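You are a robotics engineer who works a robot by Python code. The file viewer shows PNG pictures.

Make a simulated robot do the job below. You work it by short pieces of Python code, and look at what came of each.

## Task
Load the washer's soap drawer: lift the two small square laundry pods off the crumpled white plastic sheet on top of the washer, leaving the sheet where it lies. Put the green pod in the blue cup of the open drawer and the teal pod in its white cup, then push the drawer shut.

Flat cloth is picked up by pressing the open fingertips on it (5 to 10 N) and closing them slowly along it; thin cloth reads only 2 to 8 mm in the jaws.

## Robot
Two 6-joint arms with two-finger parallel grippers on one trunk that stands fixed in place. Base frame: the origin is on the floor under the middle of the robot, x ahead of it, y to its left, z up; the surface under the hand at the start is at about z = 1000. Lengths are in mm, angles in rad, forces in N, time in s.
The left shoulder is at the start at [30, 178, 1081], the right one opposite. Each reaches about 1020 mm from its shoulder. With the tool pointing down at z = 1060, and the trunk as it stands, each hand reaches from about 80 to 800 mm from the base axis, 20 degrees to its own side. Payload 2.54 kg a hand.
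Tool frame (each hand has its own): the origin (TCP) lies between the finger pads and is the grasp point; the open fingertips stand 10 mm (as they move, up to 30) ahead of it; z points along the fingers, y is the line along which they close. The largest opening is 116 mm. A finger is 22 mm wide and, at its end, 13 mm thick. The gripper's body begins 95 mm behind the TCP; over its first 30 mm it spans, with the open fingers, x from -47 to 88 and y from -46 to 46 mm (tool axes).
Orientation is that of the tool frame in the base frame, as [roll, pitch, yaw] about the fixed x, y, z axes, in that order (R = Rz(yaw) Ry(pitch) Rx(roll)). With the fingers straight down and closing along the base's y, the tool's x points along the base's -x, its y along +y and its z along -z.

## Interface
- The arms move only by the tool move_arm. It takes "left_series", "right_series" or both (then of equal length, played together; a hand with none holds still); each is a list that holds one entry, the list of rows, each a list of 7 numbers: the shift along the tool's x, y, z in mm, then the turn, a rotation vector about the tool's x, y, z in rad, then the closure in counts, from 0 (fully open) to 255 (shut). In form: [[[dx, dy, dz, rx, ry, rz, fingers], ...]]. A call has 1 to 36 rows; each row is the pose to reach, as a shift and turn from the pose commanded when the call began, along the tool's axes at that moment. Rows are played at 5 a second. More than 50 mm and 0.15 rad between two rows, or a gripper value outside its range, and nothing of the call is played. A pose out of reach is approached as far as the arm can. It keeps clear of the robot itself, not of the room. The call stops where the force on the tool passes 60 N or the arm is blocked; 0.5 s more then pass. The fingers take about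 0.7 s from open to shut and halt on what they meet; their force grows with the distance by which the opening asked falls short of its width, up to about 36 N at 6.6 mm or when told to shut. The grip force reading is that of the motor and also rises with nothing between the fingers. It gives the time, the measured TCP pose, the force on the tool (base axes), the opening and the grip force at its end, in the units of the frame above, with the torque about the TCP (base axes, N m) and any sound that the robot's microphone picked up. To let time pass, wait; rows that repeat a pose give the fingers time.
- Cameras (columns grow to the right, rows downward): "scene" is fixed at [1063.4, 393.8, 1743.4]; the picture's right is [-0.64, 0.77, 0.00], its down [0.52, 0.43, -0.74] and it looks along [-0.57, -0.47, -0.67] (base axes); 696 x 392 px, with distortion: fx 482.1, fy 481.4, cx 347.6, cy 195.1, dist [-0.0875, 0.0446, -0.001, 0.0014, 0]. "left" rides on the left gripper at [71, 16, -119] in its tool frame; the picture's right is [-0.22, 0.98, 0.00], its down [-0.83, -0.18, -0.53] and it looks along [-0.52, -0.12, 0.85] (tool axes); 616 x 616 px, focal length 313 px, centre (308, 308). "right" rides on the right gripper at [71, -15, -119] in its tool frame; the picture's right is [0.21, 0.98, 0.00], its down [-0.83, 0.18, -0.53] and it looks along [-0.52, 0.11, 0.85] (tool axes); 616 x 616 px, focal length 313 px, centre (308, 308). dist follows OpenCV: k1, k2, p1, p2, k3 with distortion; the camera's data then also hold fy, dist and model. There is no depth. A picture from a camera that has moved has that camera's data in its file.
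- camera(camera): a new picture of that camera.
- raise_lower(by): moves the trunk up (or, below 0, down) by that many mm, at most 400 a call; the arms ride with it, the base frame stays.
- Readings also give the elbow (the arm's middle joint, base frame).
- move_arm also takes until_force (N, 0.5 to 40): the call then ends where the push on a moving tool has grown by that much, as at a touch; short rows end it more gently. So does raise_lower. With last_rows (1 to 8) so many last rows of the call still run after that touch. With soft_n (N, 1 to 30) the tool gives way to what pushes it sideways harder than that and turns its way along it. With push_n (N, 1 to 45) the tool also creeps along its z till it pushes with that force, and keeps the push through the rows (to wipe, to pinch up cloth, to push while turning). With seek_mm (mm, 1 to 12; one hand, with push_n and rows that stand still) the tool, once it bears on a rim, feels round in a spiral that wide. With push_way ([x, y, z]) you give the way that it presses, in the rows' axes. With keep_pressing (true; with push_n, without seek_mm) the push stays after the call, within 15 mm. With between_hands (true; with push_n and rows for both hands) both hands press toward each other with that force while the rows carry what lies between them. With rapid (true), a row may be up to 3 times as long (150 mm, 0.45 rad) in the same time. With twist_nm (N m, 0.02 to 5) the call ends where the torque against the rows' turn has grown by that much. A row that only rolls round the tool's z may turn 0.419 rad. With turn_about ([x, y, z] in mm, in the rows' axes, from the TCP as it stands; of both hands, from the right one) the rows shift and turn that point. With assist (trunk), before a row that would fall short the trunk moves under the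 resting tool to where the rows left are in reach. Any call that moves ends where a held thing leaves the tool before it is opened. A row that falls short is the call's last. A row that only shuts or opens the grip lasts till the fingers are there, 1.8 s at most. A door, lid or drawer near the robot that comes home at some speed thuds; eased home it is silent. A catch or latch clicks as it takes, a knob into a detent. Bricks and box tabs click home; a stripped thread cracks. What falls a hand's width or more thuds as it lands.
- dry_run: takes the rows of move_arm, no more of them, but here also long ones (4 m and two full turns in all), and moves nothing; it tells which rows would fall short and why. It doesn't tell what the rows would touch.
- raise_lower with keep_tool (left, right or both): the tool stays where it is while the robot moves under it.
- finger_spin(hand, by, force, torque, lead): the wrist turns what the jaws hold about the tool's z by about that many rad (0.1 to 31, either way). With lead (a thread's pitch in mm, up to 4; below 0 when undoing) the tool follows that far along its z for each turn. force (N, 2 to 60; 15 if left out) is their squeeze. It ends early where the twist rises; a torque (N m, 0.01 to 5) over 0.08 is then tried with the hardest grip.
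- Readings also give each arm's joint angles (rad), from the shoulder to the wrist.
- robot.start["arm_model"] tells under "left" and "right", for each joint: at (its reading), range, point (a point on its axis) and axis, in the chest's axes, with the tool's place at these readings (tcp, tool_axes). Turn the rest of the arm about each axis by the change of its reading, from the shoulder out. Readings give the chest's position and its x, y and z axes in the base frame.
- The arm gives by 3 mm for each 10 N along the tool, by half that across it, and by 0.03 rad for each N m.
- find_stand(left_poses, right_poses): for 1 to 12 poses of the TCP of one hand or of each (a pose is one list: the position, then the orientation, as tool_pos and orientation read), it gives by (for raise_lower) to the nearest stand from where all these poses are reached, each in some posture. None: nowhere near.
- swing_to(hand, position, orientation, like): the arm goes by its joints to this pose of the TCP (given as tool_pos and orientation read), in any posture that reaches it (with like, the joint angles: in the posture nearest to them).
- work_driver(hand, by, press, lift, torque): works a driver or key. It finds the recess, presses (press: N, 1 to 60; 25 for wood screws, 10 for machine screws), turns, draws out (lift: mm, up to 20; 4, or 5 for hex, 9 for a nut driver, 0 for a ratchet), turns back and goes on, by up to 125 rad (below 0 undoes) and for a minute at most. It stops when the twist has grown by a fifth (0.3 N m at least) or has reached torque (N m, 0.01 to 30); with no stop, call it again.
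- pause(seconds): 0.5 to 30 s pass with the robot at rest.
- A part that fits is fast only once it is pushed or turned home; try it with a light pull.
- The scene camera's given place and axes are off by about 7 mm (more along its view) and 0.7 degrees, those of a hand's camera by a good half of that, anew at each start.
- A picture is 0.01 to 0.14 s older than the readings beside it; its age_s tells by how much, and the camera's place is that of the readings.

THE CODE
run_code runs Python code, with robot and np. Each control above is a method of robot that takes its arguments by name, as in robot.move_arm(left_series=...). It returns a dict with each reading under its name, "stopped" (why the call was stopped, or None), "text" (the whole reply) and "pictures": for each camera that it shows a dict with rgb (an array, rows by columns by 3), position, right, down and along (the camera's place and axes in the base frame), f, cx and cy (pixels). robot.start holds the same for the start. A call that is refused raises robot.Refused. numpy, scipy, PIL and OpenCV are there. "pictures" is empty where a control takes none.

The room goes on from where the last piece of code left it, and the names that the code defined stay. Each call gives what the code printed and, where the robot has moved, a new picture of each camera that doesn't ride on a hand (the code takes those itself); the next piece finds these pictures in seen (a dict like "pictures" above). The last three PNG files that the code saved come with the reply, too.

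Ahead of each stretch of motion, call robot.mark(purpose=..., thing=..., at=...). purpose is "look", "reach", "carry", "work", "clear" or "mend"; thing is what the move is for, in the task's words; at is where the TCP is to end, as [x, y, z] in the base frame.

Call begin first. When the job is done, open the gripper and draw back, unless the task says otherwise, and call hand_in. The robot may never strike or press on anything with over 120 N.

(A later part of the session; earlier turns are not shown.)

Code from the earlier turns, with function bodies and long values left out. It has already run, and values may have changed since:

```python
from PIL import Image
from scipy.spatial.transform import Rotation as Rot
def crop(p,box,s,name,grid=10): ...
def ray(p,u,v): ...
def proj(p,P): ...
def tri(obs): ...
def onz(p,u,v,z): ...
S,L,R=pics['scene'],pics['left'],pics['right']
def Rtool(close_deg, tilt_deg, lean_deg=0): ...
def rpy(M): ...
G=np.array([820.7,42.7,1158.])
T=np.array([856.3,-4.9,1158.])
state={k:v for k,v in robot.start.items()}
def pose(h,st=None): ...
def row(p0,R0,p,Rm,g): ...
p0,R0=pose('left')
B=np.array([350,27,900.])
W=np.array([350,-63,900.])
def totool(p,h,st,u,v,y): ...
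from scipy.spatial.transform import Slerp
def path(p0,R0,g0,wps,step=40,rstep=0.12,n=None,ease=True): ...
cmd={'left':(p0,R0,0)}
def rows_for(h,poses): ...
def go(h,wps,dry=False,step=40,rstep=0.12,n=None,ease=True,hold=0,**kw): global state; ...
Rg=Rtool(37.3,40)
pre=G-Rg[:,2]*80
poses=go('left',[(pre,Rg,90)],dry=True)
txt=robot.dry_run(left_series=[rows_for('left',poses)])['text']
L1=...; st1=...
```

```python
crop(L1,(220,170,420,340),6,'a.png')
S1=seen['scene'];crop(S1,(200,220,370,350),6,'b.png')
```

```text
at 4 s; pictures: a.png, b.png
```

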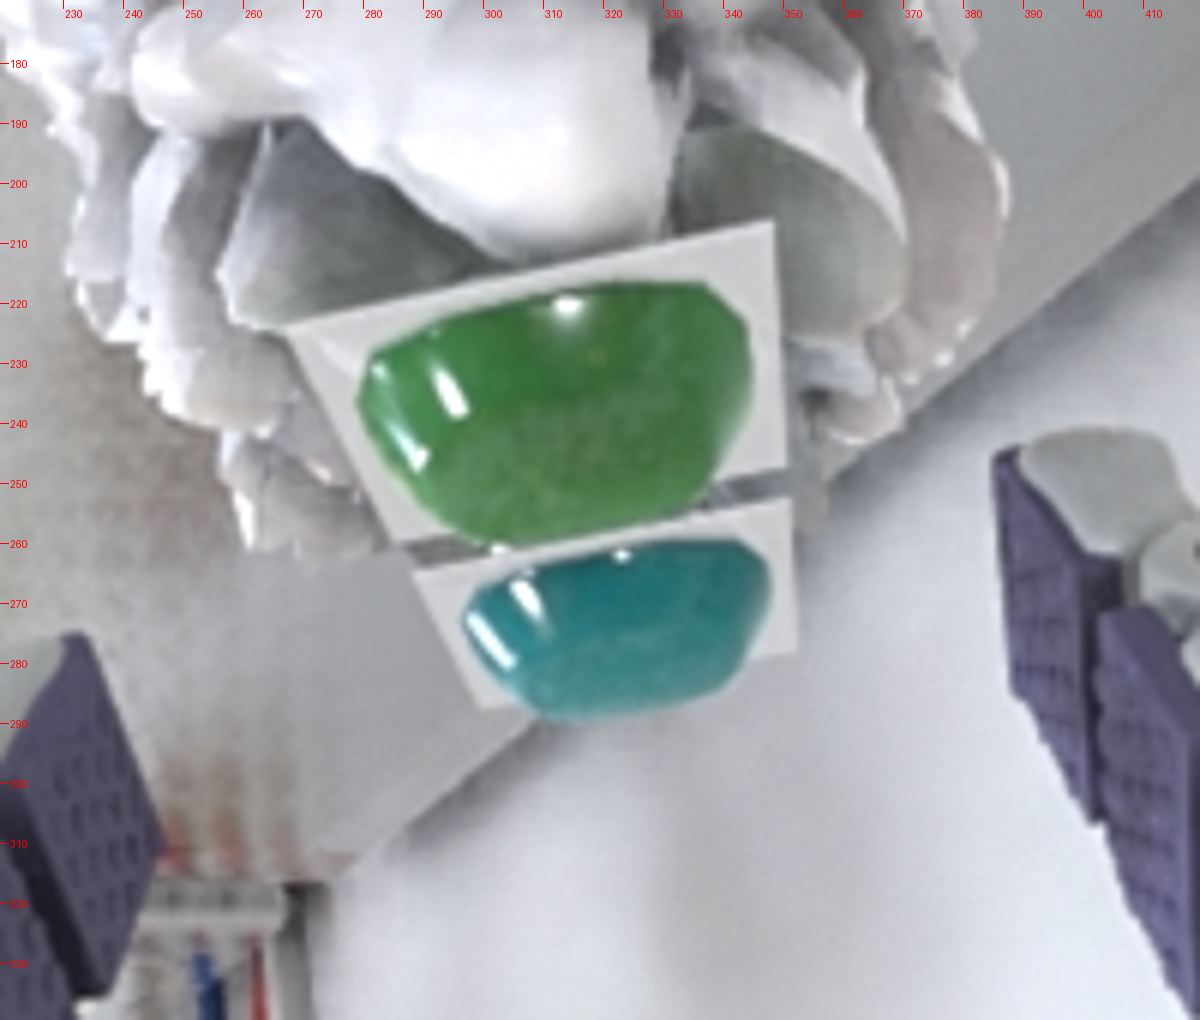

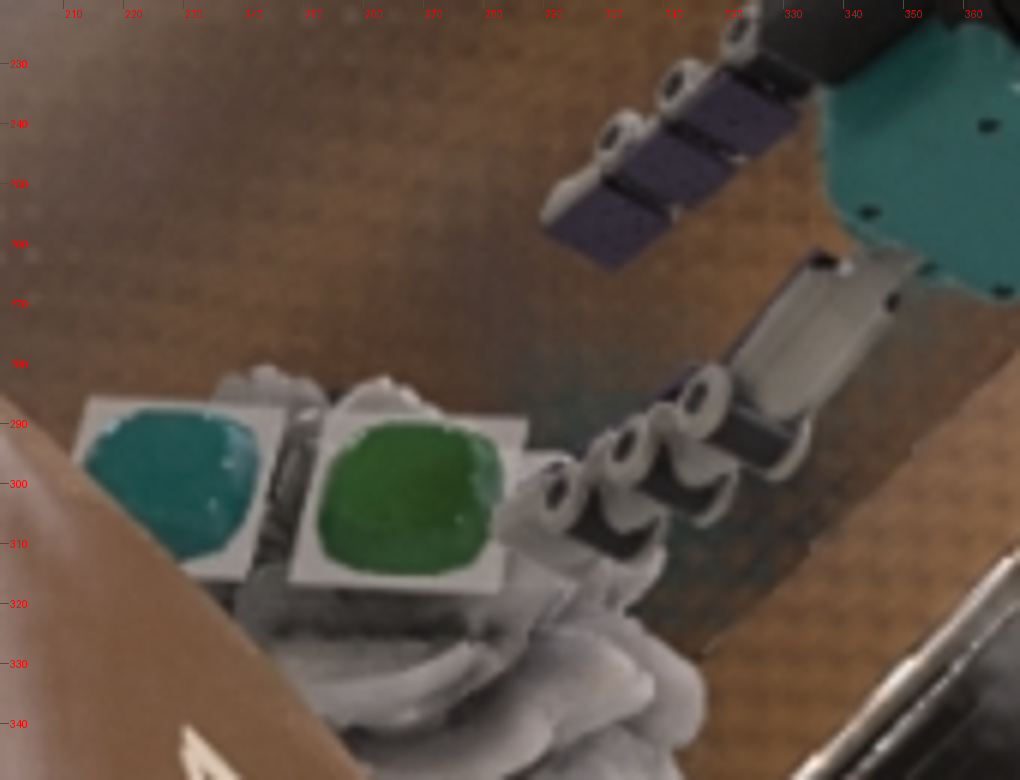

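```python
cs={'g-x':[(S,287,289),(L,215.3,389.7),(L1,267,223.7)],'g+y':[(S,283,318),(L,243,405),(L1,348.3,206)],
'g+x':[(S,247.5,316.3),(L,226,421),(L1,350.3,247.3)],'g-y':[(S,253.5,288.3),(L,198.5,407),(L1,285,259.7)],
't-x':[(S,247,287),(L,195,410),(L1,288,264.5)],'t+y':[(S,240.3,315.8),(L,222,425),(L1,351,252.3)],
't-y':[(S,214.3,285.5),(L,179,426.3),(L1,299.5,287.8)],'t+x':[(L,205,439),(L1,352.3,277.7)]}
for k,o in cs.items(): print(k,tri(o),'LL',tri(o[-2:]))
w=st1['left_width']/2
for u,v in [(233.5,275),(246.5,311)]: print(totool(L1,'left',st1,u,v,-w))
for u,v in [(385,245.5),(388,284.5)]: print(totool(L1,'left',st1,u,v,w))
P1,M1=pose('left',st1)
for o in ([(S1,301.5,264.3),(L1,233.5,275)],[(S1,290,257),(L1,246.5,311)]):
    X,e=tri(o);print(X,e,(M1.T@(X-P1)).round(1))
for k in ['g-x','g+y','g+x','g-y']:
    print(k,onz(L1,*cs[k][-1][1:],1158),onz(L1,*cs[k][-1][1:],1160))
```

```text
g-x (array([ 786.6,   49.1, 1158.2]), [[0.3, 1.6], [-0.1, 1.0], [-4.0, 1.3]]) LL (array([ 789.9,   46.7, 1154.1]), [[-0.1, 0.7], [-0.9, -1.4]])
g+y (array([ 825.4,   79.2, 1158.4]), [[0.1, 0.7], [0.4, 0.5], [-2.8, 0.9]]) LL (array([ 830. ,   76.1, 1154. ]), [[0.0, 0.4], [-0.6, -0.9]])
g+x (array([ 856. ,   39.2, 1158. ]), [[0.6, 1.1], [-0.5, 0.8], [-1.5, 0.4]]) LL (array([ 856.3,   39.8, 1157.4]), [[0.1, 0.5], [-0.8, -0.8]])
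g-y (array([ 817.1,    9. , 1157.2]), [[0.4, 1.4], [-0.5, 0.9], [-2.1, 0.7]]) LL (array([ 818.5,    8.7, 1155.5]), [[-0.0, 0.6], [-0.8, -1.0]])
t-x (array([8.2250e+02, 9.0000e-01, 1.1573e+03]), [[0.6, 2.1], [-0.6, 1.0], [-2.9, 1.6]]) LL (array([ 8.2530e+02, -4.0000e-01,  1.1541e+03]), [[-0.0, 0.6], [-0.8, -0.9]])
t+y (array([ 862.5,   30.7, 1158. ]), [[0.4, 1.3], [-0.0, 0.1], [-1.6, 2.0]]) LL (array([ 866.3,   28.6, 1154.6]), [[0.0, -0.0], [-0.0, 0.0]])
t-y (array([ 852.7,  -39.2, 1157.7]), [[0.4, 2.0], [-0.5, 0.8], [-2.2, 1.3]]) LL (array([ 855.4,  -40.6, 1155. ]), [[0.0, 0.5], [-0.6, -0.6]])
t+x (array([ 897. ,  -13.3, 1153.7]), [[0.1, 0.5], [-0.7, -0.6]]) LL (array([ 897. ,  -13.3, 1153.7]), [[0.1, 0.5], [-0.7, -0.6]])
[  5.6 -37.2  31.8]
[-16.9 -37.3  30.6]
[18.8 37.2 -0.5]
[ 0.1 37.2  1. ]
[ 761.8   58.6 1199.5] [[-0.0, 1.9], [-3.8, 4.2]] [  9.9 -34.8  17.9]
[ 770.9   45.6 1213.6] [[-0.2, 2.2], [-4.2, 4.5]] [-11.3 -35.5  17.3]
g-x [ 788.5   50.8 1158. ] [ 787.2   53.5 1160. ]
g+y [ 826.9   79.9 1158. ] [ 824.9   82.1 1160. ]
g+x [ 856.8   39.9 1158. ] [ 854.3   42.8 1160. ]
g-y [ 817.5   11.8 1158. ] [ 815.7   15.2 1160. ]
at 4 s; pictures: none, as the robot has not moved
```

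```python
from scipy.optimize import least_squares
for p,n in [(S,'s'),(S1,'s'),(L,'l'),(L1,'l'),(R,'r')]: p['cam']=n
def corr(p,c):
    C=np.column_stack([p['right'],p['down'],p['along']])
    q=dict(p);q['position']=p['position']+C@c[:3];C2=C@Rot.from_rotvec(c[3:]).as_matrix()
    q['right'],q['down'],q['along']=C2.T;return q
pts=dict(cs)
pts['g-y']=pts['g-y']+[(R,440,457.5)];pts['t-x']=pts['t-x']+[(R,434,459)]
pts['wc']=[(S,427,247.5),(L,193,123),(R,579,205)]
pts['ic']=[(S,397.5,249),(L,175,166.5),(R,528,229)]
pts['ch']=[(S,438,241),(L,178,77),(R,588,159)]
pts['bk']=[(L,300,422),(L1,524,108)]
st0=robot.start
# finger obs: (pic, state, hand, sx, sy, key for z, u, v)
fo=[(L,st0,'left',1,-1,0,186.3,298),(L,st0,'left',-1,-1,0,203.3,334),(L,st0,'left',1,1,0,440.3,250),(L,st0,'left',-1,1,0,439.7,292),
(L1,st1,'left',1,-1,1,233.5,275),(L1,st1,'left',-1,-1,1,246.5,311),(L1,st1,'left',1,1,1,385,245.5),(L1,st1,'left',-1,1,1,388,284.5),
(S1,st1,'left',1,-1,1,301.5,264.3),(S1,st1,'left',-1,-1,1,290,257),
(R,st0,'right',1,-1,0,189,253),(R,st0,'right',-1,-1,0,189,294),(R,st0,'right',1,1,0,439,303),(R,st0,'right',-1,1,0,420,336)]
def BA(pts,fo,nz):
    names=list(pts)
    def unpack(x): return {'s':x[:6],'l':x[6:12],'r':x[12:18]},x[18],x[19],x[20:20+nz],x[20+nz:].reshape(-1,3)
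    def res(x):
        c,hw,dw,zs,X=unpack(x);o=[]
        o+=list(c['s']/[4,4,6,.008,.008,.008])+list(c['l']/[2.5,2.5,3.5,.005,.005,.005])+list(c['r']/[2.5,2.5,3.5,.005,.005,.005])+[(hw-10.5)/1,dw/1]
        for n,P in zip(names,X):
            for p,u,v in pts[n]: o+=list((proj(corr(p,c[p['cam']]),P)-[u,v])/0.8)
        for p,st,h,sx,sy,k,u,v in fo:
            P,M=pose(h,st);Q=P+M@[sx*hw,sy*(st[h+'_width']/2+dw),zs[k]]
            o+=list((proj(corr(p,c[p['cam']]),Q)-[u,v])/(0.8 if p['cam']!='r' else 2))
        return np.array(o)
    x0=np.r_[np.zeros(18),10.5,0,np.full(nz,15.),np.concatenate([tri(pts[n])[0] for n in names])]
    s=least_squares(res,x0,loss='soft_l1',x_scale='jac');c,hw,dw,zs,X=unpack(s.x)
    print('rms',np.sqrt(np.mean(s.fun**2)).round(2),'max',np.abs(s.fun).max().round(1),'hw',hw.round(1),'dw',dw.round(1),'zs',zs.round(1))
    for k in c: print(k,c[k][:3].round(1),c[k][3:].round(4))
    return c,dict(zip(names,X))
CC,X=BA(pts,fo,2)
for k,v in X.items(): print(k,v.round(1))
G2=np.mean([X[k] for k in X if k[0]=='g'],0);T2=np.mean([X[k] for k in X if k[0]=='t'],0);print(G2,T2)
```

```text
rms 0.85 max 5.7 hw 10.7 dw 0.1 zs [ 7.3 23.4]
s [-0.3  1.7  3.6] [-0.0041 -0.0044 -0.0033]
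l [-2.8 -0.5 -2. ] [ 0.0027  0.0021 -0.0025]
r [-2.8 -2.2 -2.4] [ 0.0027 -0.0016  0.0006]
g-x [ 788.    45.5 1153. ]
g+y [ 827.6   76.4 1153.3]
g+x [ 858.1   36.  1153.5]
g-y [ 818.4    5.4 1152.8]
t-x [ 824.    -2.1 1152.8]
t+y [ 864.7   27.6 1152.8]
t-y [ 854.7  -42.8 1153.3]
t+x [ 897.9  -16.1 1151.1]
wc [457.  100.3 997.1]
ic [501.3  53.5 995.8]
ch [403.1  94.9 971.2]
bk [1356.9   30.9  775.6]
[ 822.99954977   40.81827288 1153.12438445] [ 860.33290434   -8.34324562 1152.48197312]
at 4 s; pictures: none, as the robot has not moved
```

```python
pts.pop('bk')
CC,X=BA(pts,fo,2)
for k,v in X.items(): print(k,v.round(1),[(proj(corr(p,CC[p['cam']]),v)-[u,w_]).round(1).tolist() for p,u,w_ in pts[k]])
G2=np.mean([X[k] for k in X if k[0]=='g'],0);T2=np.mean([X[k] for k in X if k[0]=='t'],0);print(G2,T2)
crop(R,(130,230,230,330),8,'a.png');crop(R,(400,280,500,380),8,'b.png')
```

```text
rms 0.86 max 5.7 hw 10.7 dw 0.0 zs [ 7.7 23.7]
s [-0.4  1.7  4.3] [-0.0043 -0.0045 -0.0031]
l [-2.8 -0.8 -1.5] [ 0.0019  0.0018 -0.0029]
r [-2.8 -2.5 -2. ] [ 0.002  -0.0016  0.0007]
g-x [ 788.1   45.4 1152.9] [[-0.0, 0.2], [0.1, 0.0], [-0.1, 0.1]]
g+y [ 827.6   76.2 1153.1] [[-0.3, -0.2], [0.7, -0.3], [-0.0, 0.1]]
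g+x [ 858.1   35.9 1153.4] [[0.0, -0.4], [-0.3, 0.1], [0.2, -0.3]]
g-y [ 818.5    5.3 1152.7] [[0.2, -0.5], [-0.4, 0.1], [0.3, -0.3], [-0.1, 0.1]]
t-x [ 824.1   -2.2 1152.7] [[0.5, 0.5], [-0.0, 0.2], [-0.1, 0.1], [-0.3, 0.1]]
t+y [ 864.7   27.5 1152.7] [[-0.1, 0.2], [0.3, -0.9], [-0.0, 0.4]]
t-y [ 854.7  -42.8 1153.2] [[0.0, 0.2], [-0.0, 0.1], [-0.1, 0.1]]
t+x [ 897.7  -16.  1151.1] [[0.1, 0.2], [-0.1, -0.1]]
wc [457.4 100.2 996.9] [[0.6, 0.2], [-0.3, 0.2], [-0.1, -0.0]]
ic [501.7  53.4 995.6] [[-1.2, 0.7], [-0.2, 0.0], [0.5, -0.2]]
ch [403.5  94.7 971. ] [[-0.2, -1.1], [0.5, -0.1], [-0.2, -0.0]]
[ 823.06294326   40.72699504 1153.02292061] [ 860.32108954   -8.35783678 1152.42831248]
at 4 s; pictures: a.png, b.png
```

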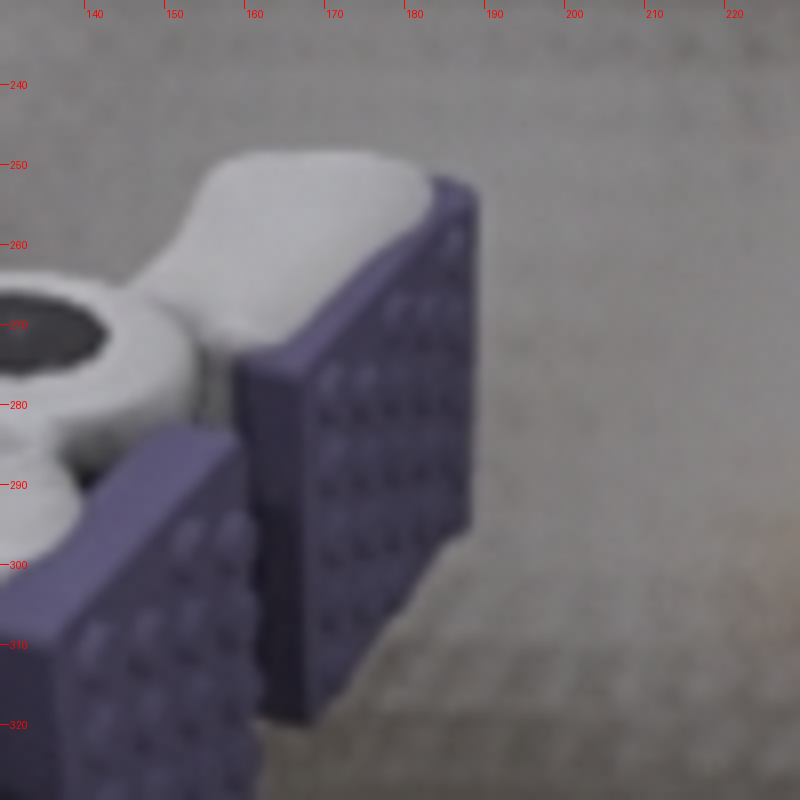

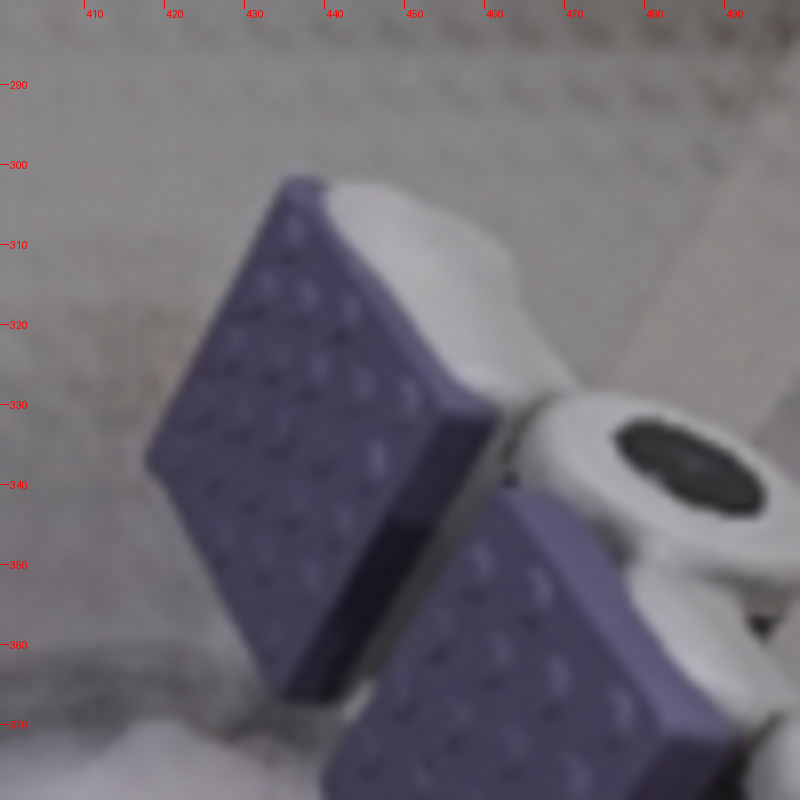

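```python
fo[-4:]=[(R,st0,'right',1,-1,0,189,253.5),(R,st0,'right',-1,-1,0,188.3,295),(R,st0,'right',1,1,0,435,302),(R,st0,'right',-1,1,0,417.3,337)]
CC,X=BA(pts,fo,2)
G2=np.mean([X[k] for k in X if k[0]=='g'],0);T2=np.mean([X[k] for k in X if k[0]=='t'],0);print(G2,T2)
for p,st,h,sx,sy,k,u,v in fo:
    print(p['cam'],sx,sy,k,totool(corr(p,CC[p['cam']]),h,st,u,v,sy*st[h+'_width']/2))
for a,b in [('g-x','g+y'),('g-y','g+x'),('t-x','t+y'),('t-y','t+x')]:
    d=X[b]-X[a];print(np.degrees(np.arctan2(d[1],d[0])),np.linalg.norm(d))
print((M1.T@(G2-P1)).round(1))
```

```text
rms 0.88 max 6.0 hw 10.7 dw -0.1 zs [ 7.7 23.7]
s [-0.5  1.9  4.2] [-0.004  -0.0043 -0.0032]
l [-2.7 -0.8 -1.3] [ 0.0019  0.0016 -0.0029]
r [-1.4 -2.6 -3.2] [ 0.0022 -0.0046  0.0012]
[ 823.06437279   40.74688229 1153.04557136] [ 860.30909843   -8.34161431 1152.43569257]
l 1 -1 0 [ 10.8 -58.    7.5]
l -1 -1 0 [-10.2 -58.    7. ]
l 1 1 0 [ 9.8 58.   9.1]
l -1 1 0 [-11.4  58.    9.1]
l 1 -1 1 [ 10.2 -37.3  25.4]
l -1 -1 1 [-11.5 -37.2  24.5]
l 1 1 1 [15.7 37.2 11.3]
l -1 1 1 [-4.7 37.2 12.6]
s 1 -1 1 [ 10.8 -37.3  24.5]
s -1 -1 1 [-11.1 -37.3  22.6]
r 1 -1 0 [ 10.3 -58.    8.7]
r -1 -1 0 [-11.1 -58.    8.4]
r 1 1 0 [10.4 58.   8.1]
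r -1 1 0 [-11.3  58.    8.2]
37.904773517200354 50.09247504163224
37.58791885776897 49.97215083645338
36.1618432676347 50.26786766897658
31.98778648841924 50.70524860118034
[ 0.4  3.  86.5]
at 4 s; pictures: none, as the robot has not moved
```

```python
Rg=Rtool(37.7,40)
Pg=G2-21.5*Rg[:,2]-0.8*Rg[:,1]
robot.mark(purpose='reach',thing='green pod',at=list(map(float,Pg)))
r=go('left',[(Pg,Rg,105)],step=16,until_force=3)
L2=robot.camera(camera='left')['pictures']['left'];st2=state;L2['cam']='l'
crop(L2,(170,120,470,400),4,'a.png',20)
S2=robot.camera(camera='scene')['pictures']['scene'];S2['cam']='s';crop(S2,(200,230,370,360),6,'b.png')
```

```text
stopped stopped in row 7 (left hand): the force on the tool changed by as much as was asked; the commanded pose now lies on the row's line, as far along as the tool got {'t': 7.7, 'left_tool_pos': [810.7, 49.9, 1172.6], 'left_orientation': [3.14, 0.698, 2.232], 'left_ft_force': [-1.0, 0.6, 0.1], 'left_torque': [-0.02, -0.03, 0.0], 'left_width': 69.3, 'left_finger_force': 0.1, 'left_joint angles': [-0.005, 0.806, 0.0, 1.45, 0.583, 1.159, -1.03], 'left_elbow': [282.1, 177.1, 1327.9], "left joints allow a turn about the tool's z of": [1.92, -4.014], 'chest position': [3.4, 0.4, 1080.8]}
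at 8 s; pictures: scene, a.png, b.png
```

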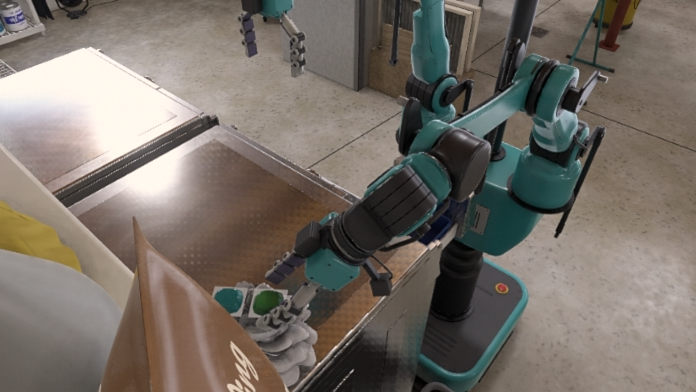

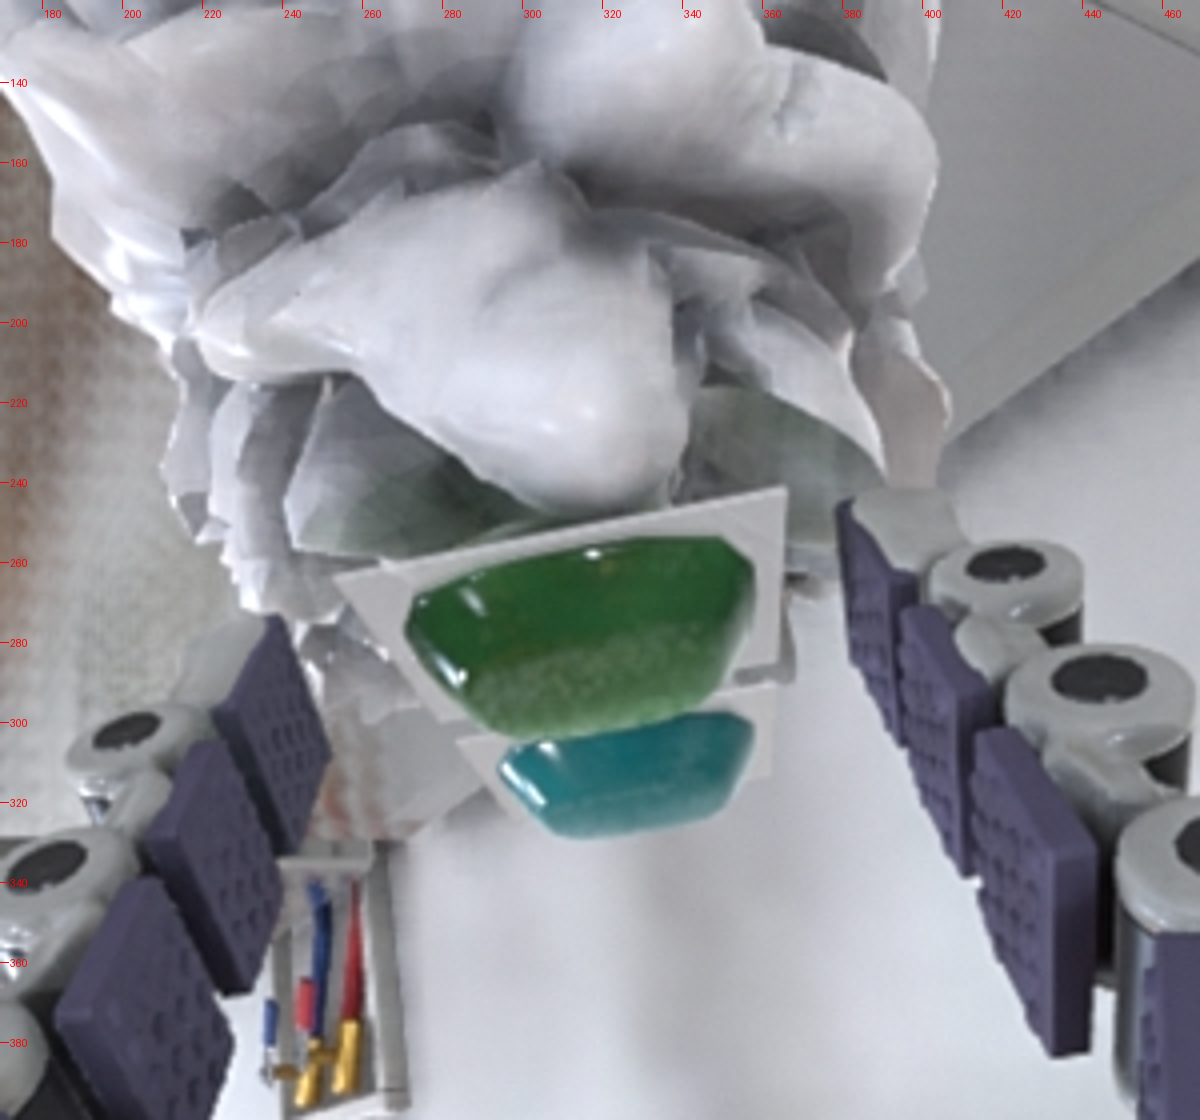

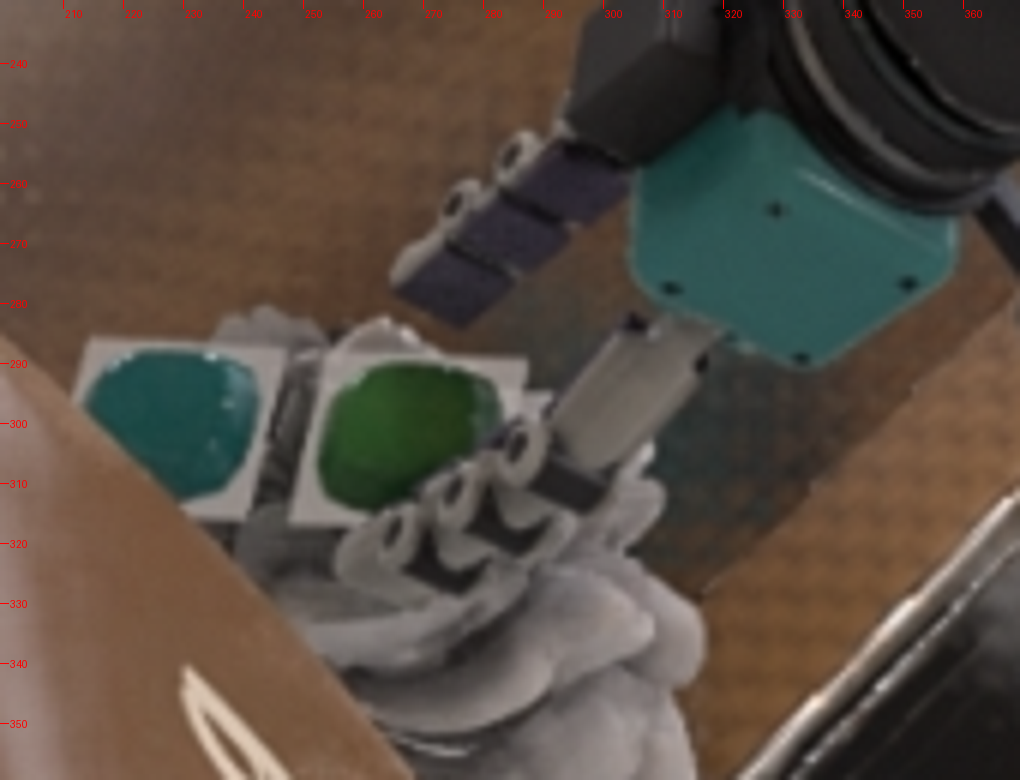

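```python
p,M,g=cmd['left']
fw=np.array([np.cos(np.radians(-52.3)),np.sin(np.radians(-52.3)),0])
print((M.T@(G2-p)).round(1))
Pc=p+fw*3.5+[0,0,0.7]
robot.mark(purpose='reach',thing='green pod',at=list(map(float,Pc)))
rows=rows_for('left',[(Pc,Rg,118),(Pc,Rg,134),(Pc,Rg,144),(Pc,Rg,151)])
r=robot.move_arm(left_series=[rows]);state=r;cmd['left']=(Pc,Rg,151);print(r['text'])
L3=robot.camera(camera='left')['pictures']['left'];st3=state;L3['cam']='l'
crop(L3,(170,120,470,400),4,'a.png',20)
S3=robot.camera(camera='scene')['pictures']['scene'];S3['cam']='s';crop(S3,(200,230,370,360),6,'b.png')
```

```text
[ 1.2  4.1 24.5]
t: 9.4
left_tool_pos: [813.7, 48.6, 1175.2]
left_orientation: [-3.141, 0.698, 2.227]
left_ft_force: [-0.8, 0.3, 2.8]
left_mean force: [-0.65, 0.1, 2.12]
left_torque: [0.01, -0.03, 0.02]
left_width: 45.7
left_finger_force: 0.1
left_joint angles: [-0.007, 0.826, 0.0, 1.429, 0.585, 1.162, -1.035]
left_elbow: [289.8, 177.0, 1322.1]
right_tool_pos: [503.6, -263.4, 1311.6]
right_orientation: [-3.14, -0.001, 3.141]
right_ft_force: [0.8, 0.1, -0.3]
right_mean force: [0.06, -0.03, 0.03]
right_torque: [-0.03, 0.0, -0.05]
right_width: 116.1
right_finger_force: 0.1
right_joint angles: [0.182, 0.222, 0.0, 1.152, 0.0, 1.569, -0.18]
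right_elbow: [105.9, -194.5, 1426.7]
left joints allow a turn about the tool's z of: [1.92, -4.014]
trunk travel left (down, up): [-129.0, 411.0]
chest position: [3.0, 0.5, 1080.9]
chest axes: [[1.0, 0.0, -0.0029], [0.0, 1.0, -0.0006], [0.0029, 0.0006, 1.0]]
at 9 s; pictures: scene, a.png, b.png
```

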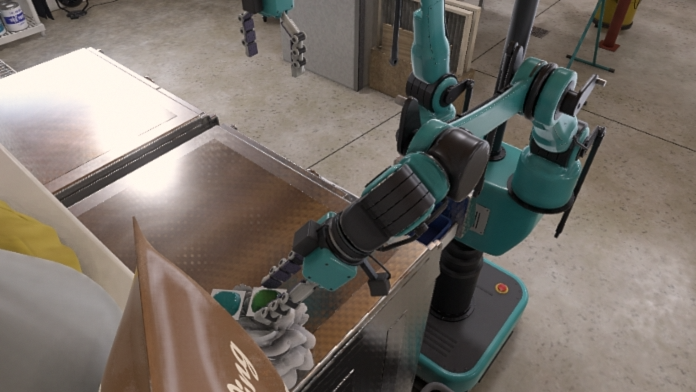

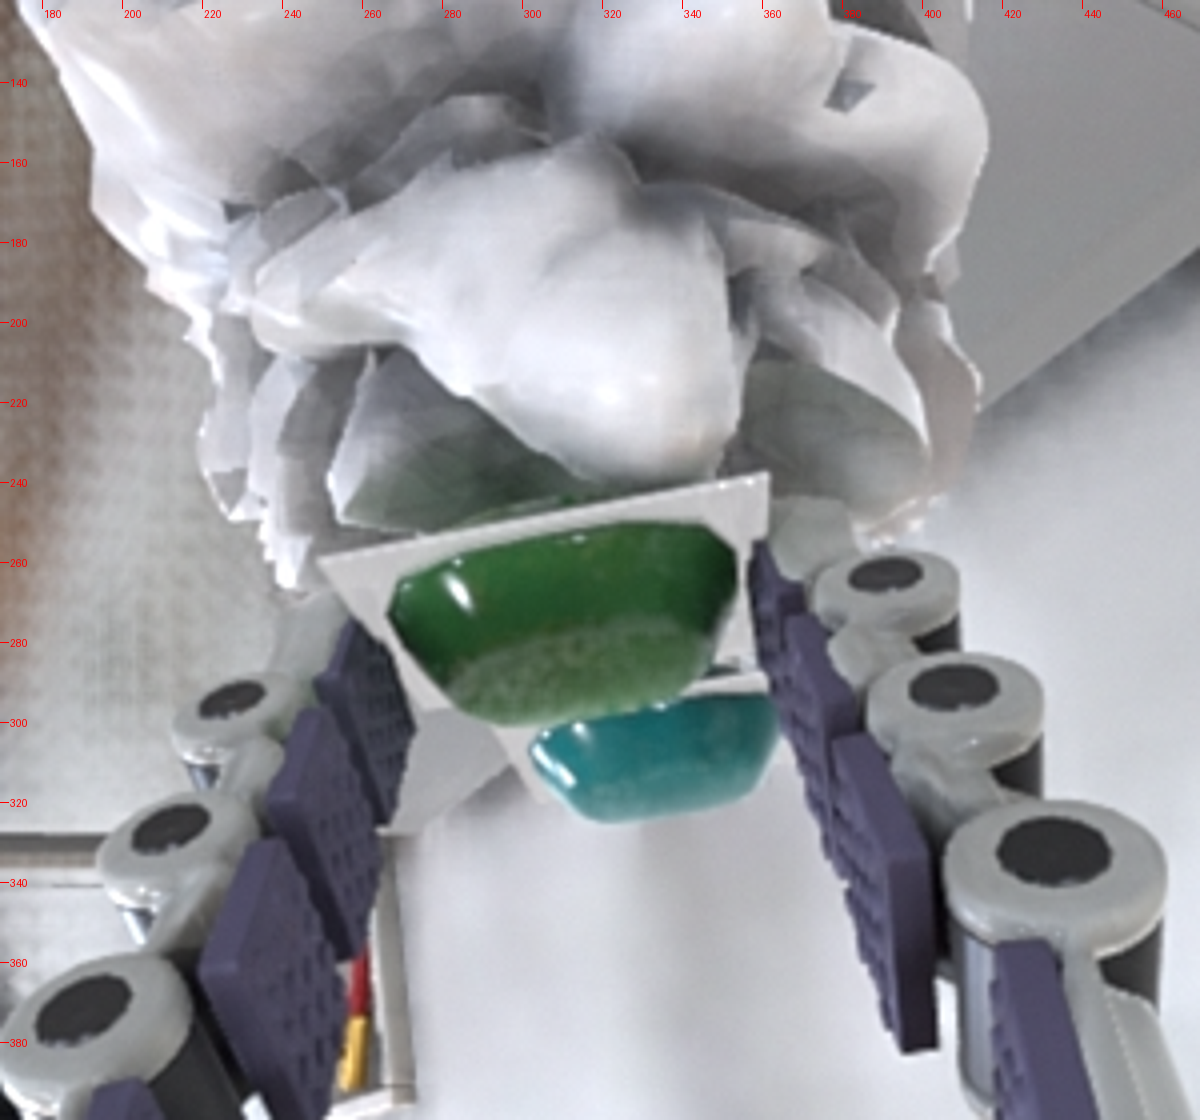

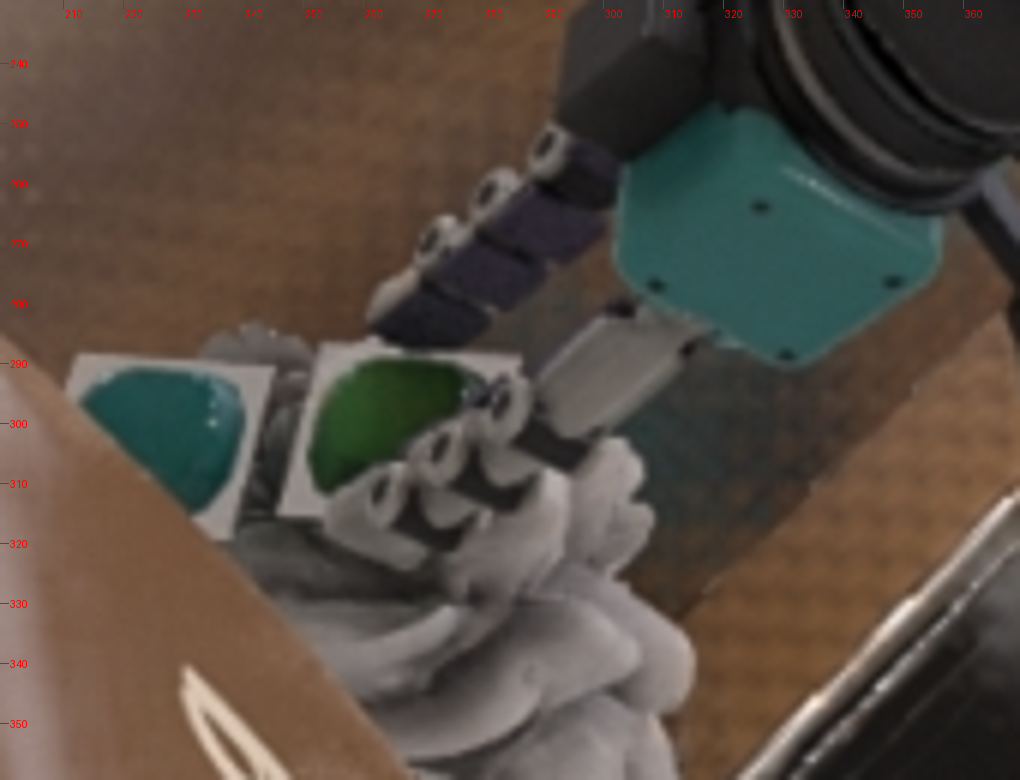

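```python
p,M,g=cmd['left']
Pc=p+[0,0,0.6]
rows=rows_for('left',[(Pc,Rg,158),(Pc,Rg,158)])
r=robot.move_arm(left_series=[rows]);state=r;cmd['left']=(Pc,Rg,158)
print({k:v for k,v in r.items() if k.startswith('left')})
L3=robot.camera(camera='left')['pictures']['left'];st3=state;L3['cam']='l'
crop(L3,(170,120,470,400),4,'a.png',20)
```

```text
{'left_tool_pos': [813.7, 48.8, 1175.3], 'left_orientation': [-3.141, 0.698, 2.227], 'left_ft_force': [-0.5, 0.4, 2.3], 'left_torque': [0.03, -0.03, 0.05], 'left_width': 43.9, 'left_finger_force': 2.7, 'left_joint angles': [-0.007, 0.826, 0.0, 1.429, 0.585, 1.162, -1.035], 'left_elbow': [289.8, 177.0, 1322.1], "left joints allow a turn about the tool's z of": [1.92, -4.014]}
at 10 s; pictures: scene, a.png
```

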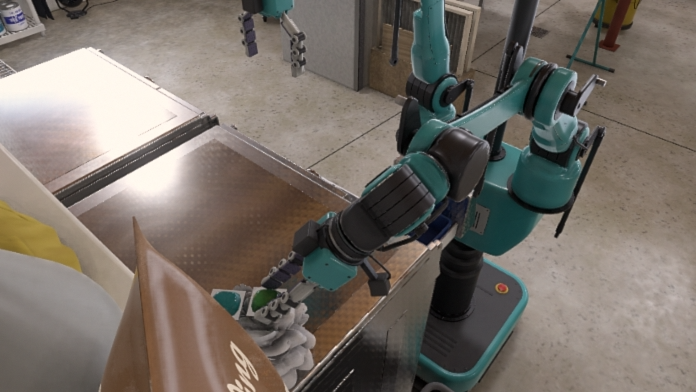

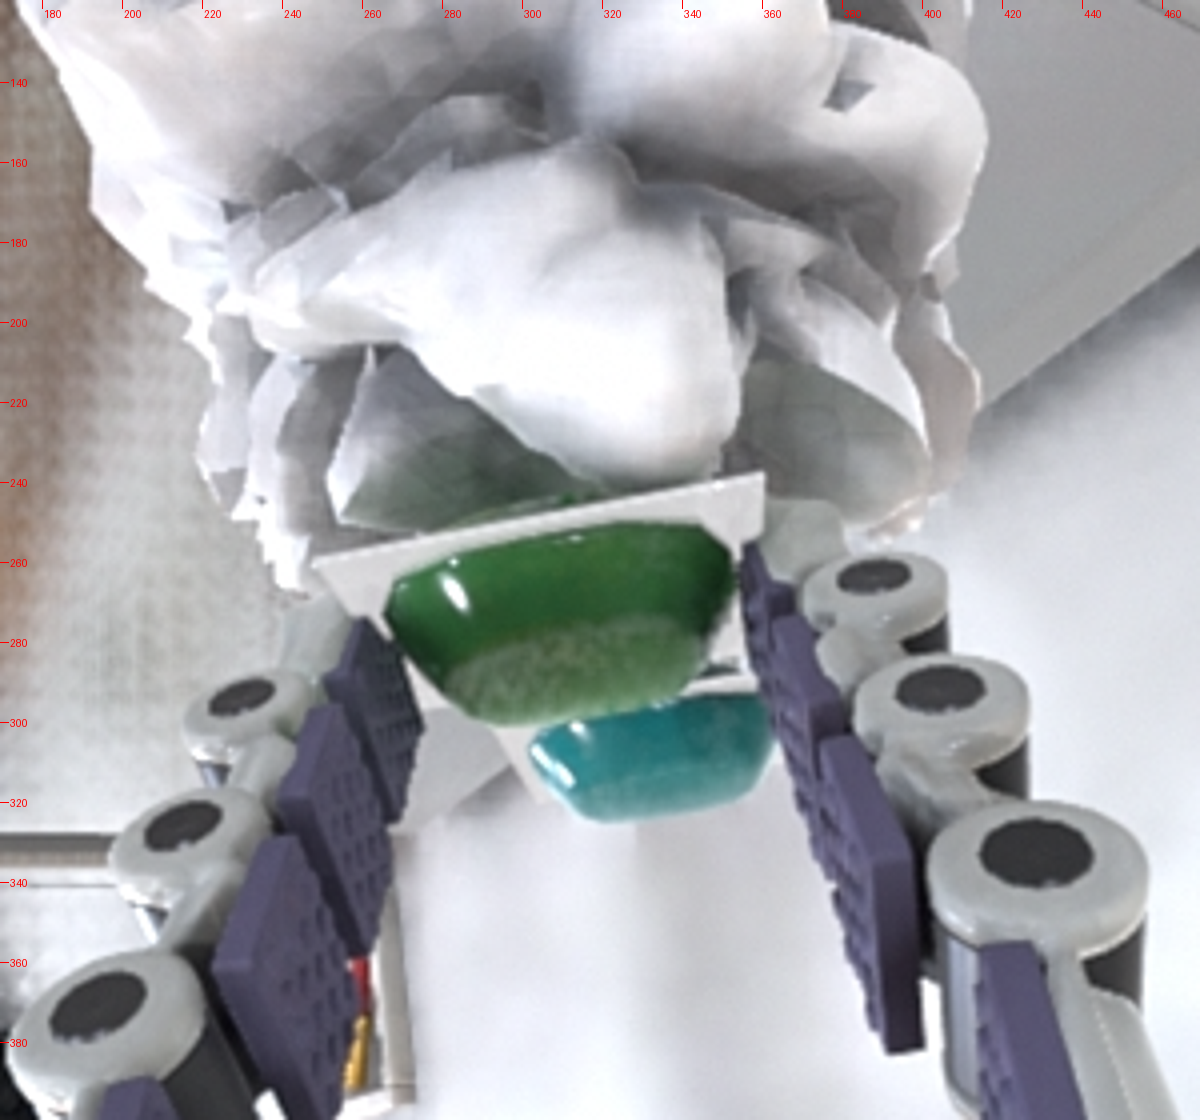

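```python
def ctri(obs): return tri([(corr(p,CC[p['cam']]),u,v) for p,u,v in obs])
def conz(p,u,v,z): return onz(corr(p,CC[p['cam']]),u,v,z)
for n,o in [('white rear -y',[(L,79,128),(R,430,139)]),('white rear +y',[(L,120,120),(R,474,149)]),('blue rear -y',[(L,133,114),(R,486,153)]),('blue rear +y',[(L,176,104),(R,529,161)]),
 ('white front -y',[(S,394,192.5),(L,17,3),(R,478,4)]),('white front +y',[(S,419,204),(R,531,18)]),('blue front -y',[(S,424,208),(R,546,25)]),('blue front +y',[(S,450.5,220),(R,594,37)]),
 ('white floor corner',[(S,395,206),(L,46,18)]),('B of bleach',[(L,99,68),(R,460.5,87)])]:
    print(n,ctri(o))
for z in [997,985,971]: print(z,[conz(S,u,v,z) for u,v in [(394,160),(400,155.5),(475.5,191),(469,197.5)]])
print('slot',conz(R,421,142,971),conz(L,27,142,971))
Rb=Rtool(0,18)
Bpre=np.array([345,26,1010.])-25*Rb[:,2]
p,M,g=cmd['left']
up=p+np.array([-14,16,42])
wps=[(up,Rg,165),((600,70,1200),Rtool(24,32),165),((400,40,1110),Rtool(5,20),165),(Bpre,Rb,165)]
poses=go('left',wps,dry=True)
print(np.array([a for a,b,c in poses]).round(0))
```

```text
white rear -y (array([ 424.1, -101.7,  916.5]), [[0.4, 0.9], [0.5, -0.9]])
white rear +y (array([425.3, -33.3, 916.5]), [[-0.4, -1.1], [-0.5, 1.0]])
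blue rear -y (array([424.2, -11.4, 913.2]), [[0.2, 0.6], [0.3, -0.6]])
blue rear +y (array([423.3,  58.3, 911.2]), [[-0.5, -1.6], [-0.9, 1.4]])
white front -y (array([ 276.6, -103.2,  907.2]), [[1.3, -0.4], [0.7, 2.3], [-1.6, 0.2]])
white front +y (array([274.7, -31. , 907.8]), [[0.2, -0.2], [-0.5, 0.4]])
blue front -y (array([279.2, -11.6, 910.5]), [[0.9, -0.6], [-2.3, 1.9]])
blue front +y (array([273.4,  59. , 907.3]), [[-0.0, -0.0], [0.2, -0.1]])
white floor corner (array([283.5, -96.6, 867.3]), [[-0.1, -0.2], [0.4, -0.0]])
B of bleach (array([349.4, -62.5, 850.4]), [[0.2, 0.4], [0.3, -0.5]])
997 [array([ 266.6, -121.8,  997. ]), array([ 242.1, -120.9,  997. ]), array([239.4,  90.9, 997. ]), array([268.8,  90.2, 997. ])]
985 [array([ 253.7, -130.1,  985. ]), array([ 228.8, -129.2,  985. ]), array([226.1,  86. , 985. ]), array([256. ,  85.3, 985. ])]
971 [array([ 238.7, -139.8,  971. ]), array([ 213.4, -138.9,  971. ]), array([210.6,  80.3, 971. ]), array([241. ,  79.6, 971. ])]
slot [ 431.4 -130.6  971. ] [ 427.8 -150.9  971. ]
17 every row is in reach
[[ 809.   54. 1193.]
 [ 796.   64. 1216.]
 [ 772.   66. 1215.]
 [ 737.   68. 1213.]
 [ 695.   69. 1210.]
 [ 652.   70. 1206.]
 [ 612.   70. 1202.]
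 [ 577.   69. 1196.]
 [ 541.   65. 1186.]
 [ 506.   60. 1173.]
 [ 471.   53. 1157.]
 [ 440.   47. 1138.]
 [ 411.   42. 1118.]
 [ 386.   38. 1096.]
 [ 364.   36. 1067.]
 [ 350.   34. 1044.]
 [ 345.   34. 1034.]]
at 10 s; pictures: scene
```

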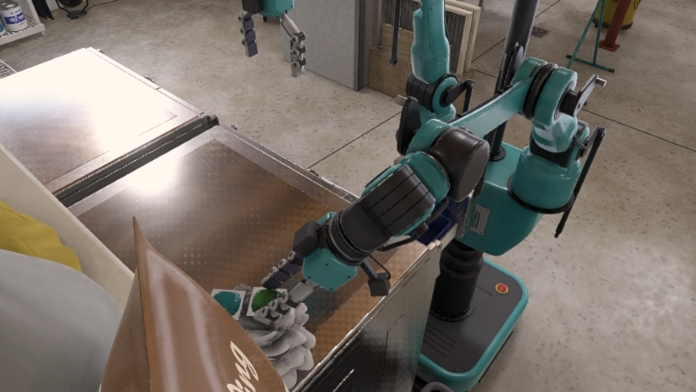

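```python
p,M,g=cmd['left']
robot.mark(purpose='carry',thing='green pod',at=[345,32,905])
up=p+np.array([-12,14,42])
poses=[(p+[0,0,0.5],Rg,165),(p+[0,0,6],Rg,165),(p+[-3,4,22],Rg,165),(up,Rg,165)]
r=robot.move_arm(left_series=[rows_for('left',poses)]);state=r;cmd['left']=(up,Rg,165)
print(r['stopped'],up,{k:v for k,v in r.items() if k.startswith('left')})
L4=robot.camera(camera='left')['pictures']['left'];st4=state;L4['cam']='l'
Image.fromarray(L4['rgb']).resize((1232,1232),Image.BICUBIC).save('a.png')
S4=robot.camera(camera='scene')['pictures']['scene'];S4['cam']='s';crop(S4,(200,230,370,392),6,'b.png')
```

```text
None [ 800.84034464   61.13071763 1215.9       ] {'left_tool_pos': [801.1, 61.7, 1217.4], 'left_orientation': [-3.14, 0.699, 2.228], 'left_ft_force': [-0.4, 0.0, -1.5], 'left_torque': [0.0, 0.0, -0.02], 'left_width': 43.9, 'left_finger_force': 11.5, 'left_joint angles': [0.012, 0.801, 0.0, 1.318, 0.593, 1.175, -1.052], 'left_elbow': [287.1, 181.2, 1329.2], "left joints allow a turn about the tool's z of": [1.92, -4.014]}
at 12 s; pictures: scene, a.png, b.png
```

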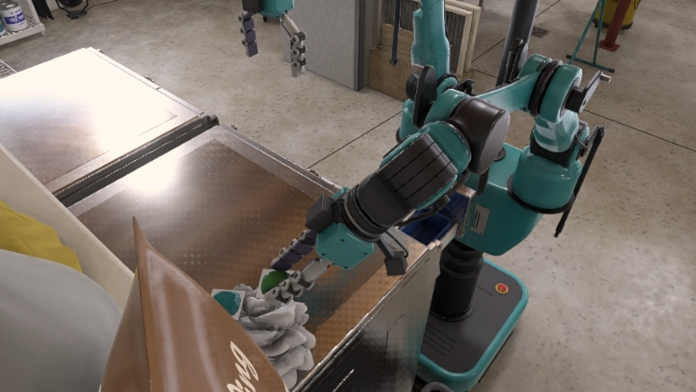

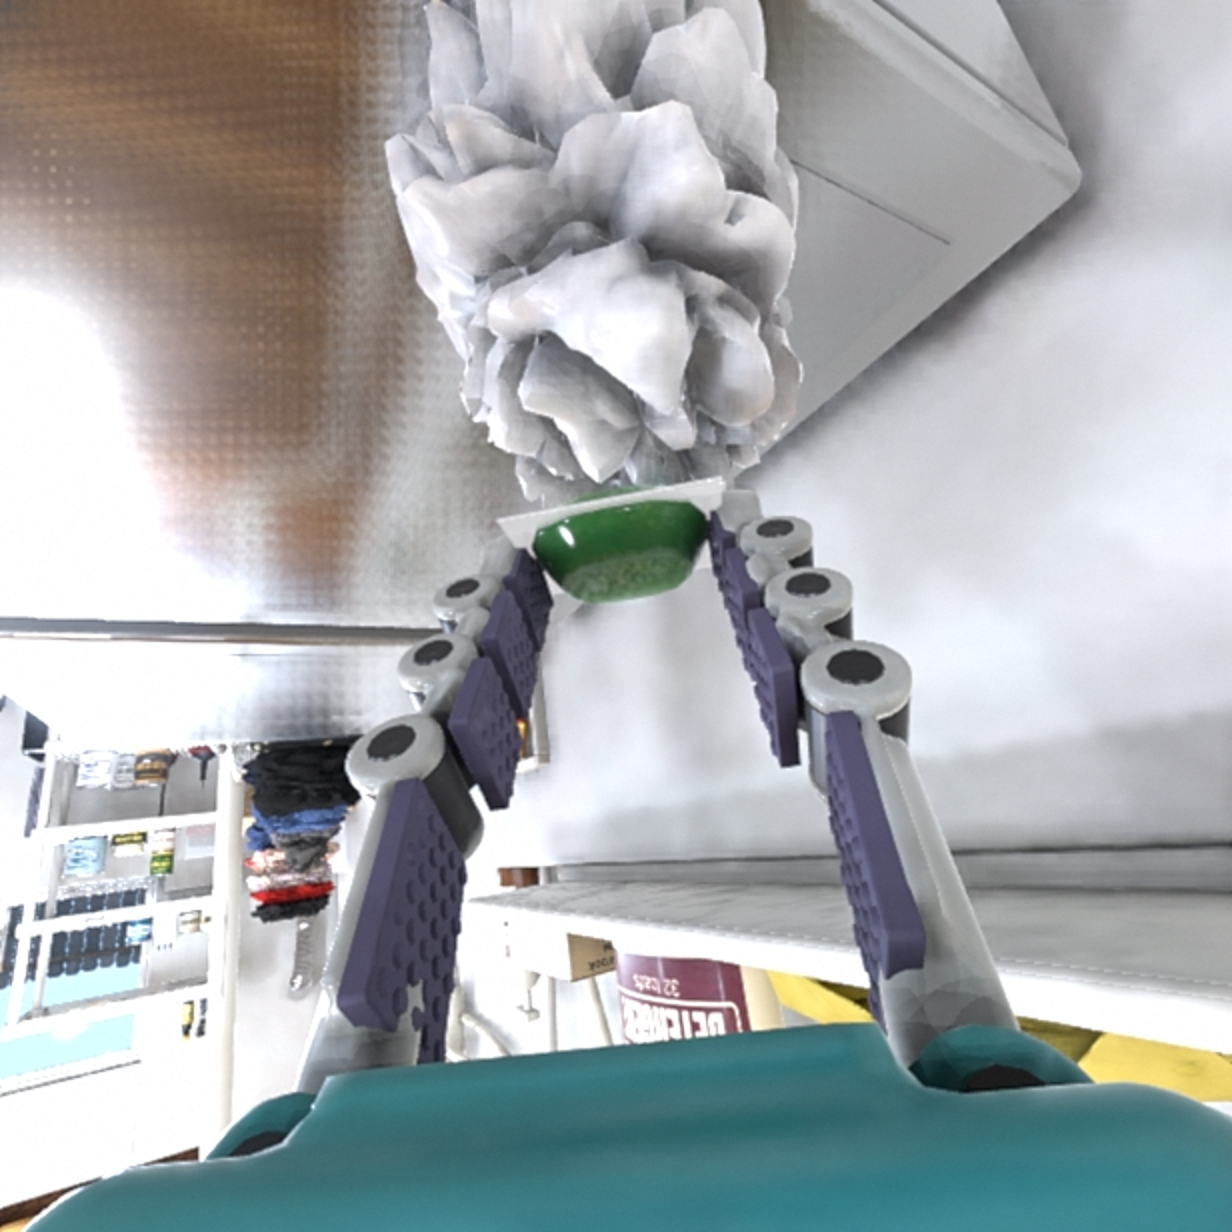

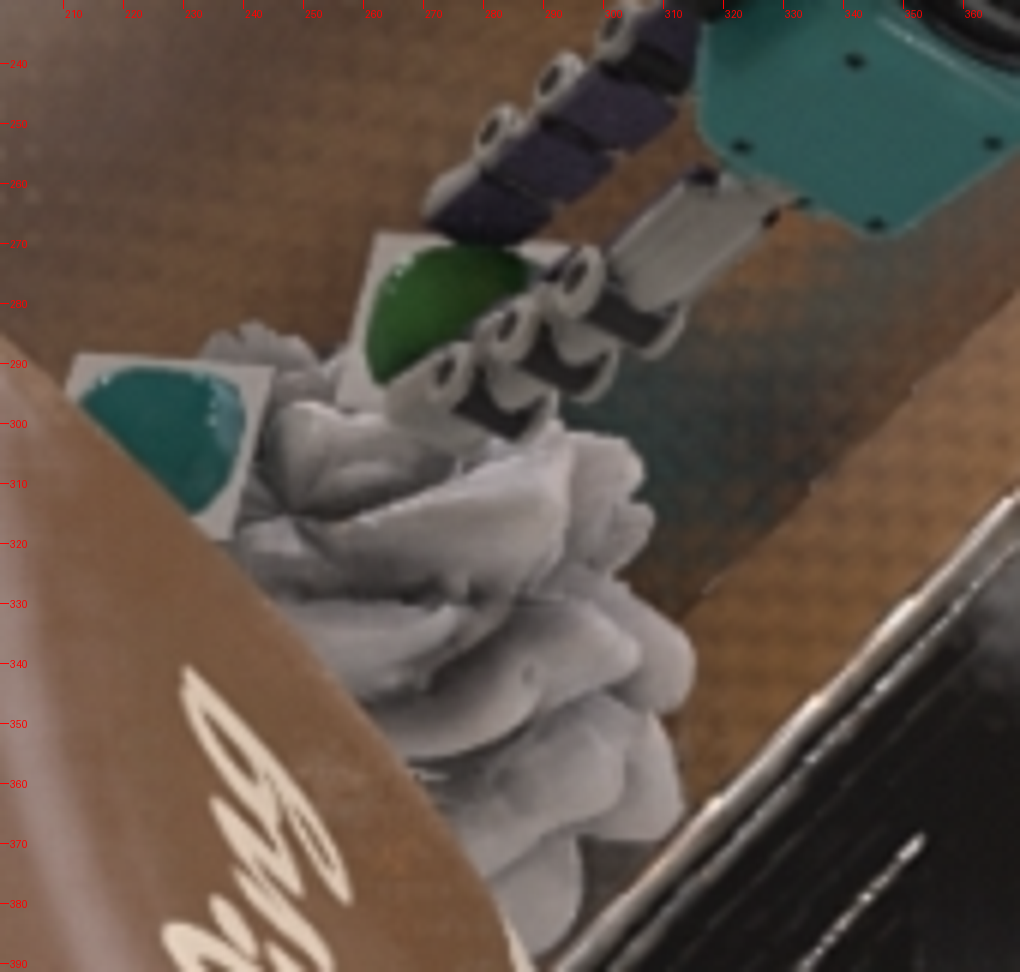

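```python
a,b=pose('left',state);cmd['left']=(a,Rg,165)
Bpre=np.array([345,24,985.])-26*Rb[:,2]
wps=[((600,66,1200),Rtool(22,31),165),((405,40,1110),Rtool(4,20),165),(Bpre,Rb,165)]
poses=go('left',wps,dry=True)
if 'every row' in robot.dry_run(left_series=[rows_for('left',poses)])['text']:
    r=go('left',wps)
    L5=robot.camera(camera='left')['pictures']['left'];st5=state;L5['cam']='l'
    Image.fromarray(L5['rgb']).resize((1232,1232),Image.BICUBIC).save('a.png')
    S5=robot.camera(camera='scene')['pictures']['scene'];S5['cam']='s';crop(S5,(350,110,520,270),6,'b.png')
```

```text
16 every row is in reach
stopped None {'t': 15.7, 'left_tool_pos': [345.5, 33.6, 1008.4], 'left_orientation': [3.139, 0.31, 1.566], 'left_ft_force': [-0.6, -0.2, 0.0], 'left_torque': [0.03, -0.01, -0.05], 'left_width': 43.9, 'left_finger_force': 11.7, 'left_joint angles': [-0.218, -0.133, 0.0, 2.185, 0.305, 1.503, -1.367], 'left_elbow': [-17.4, 188.0, 1433.2], "left joints allow a turn about the tool's z of": [1.571, -4.363], 'chest position': [3.2, 1.0, 1079.3]}
at 16 s; pictures: scene, a.png, b.png
```

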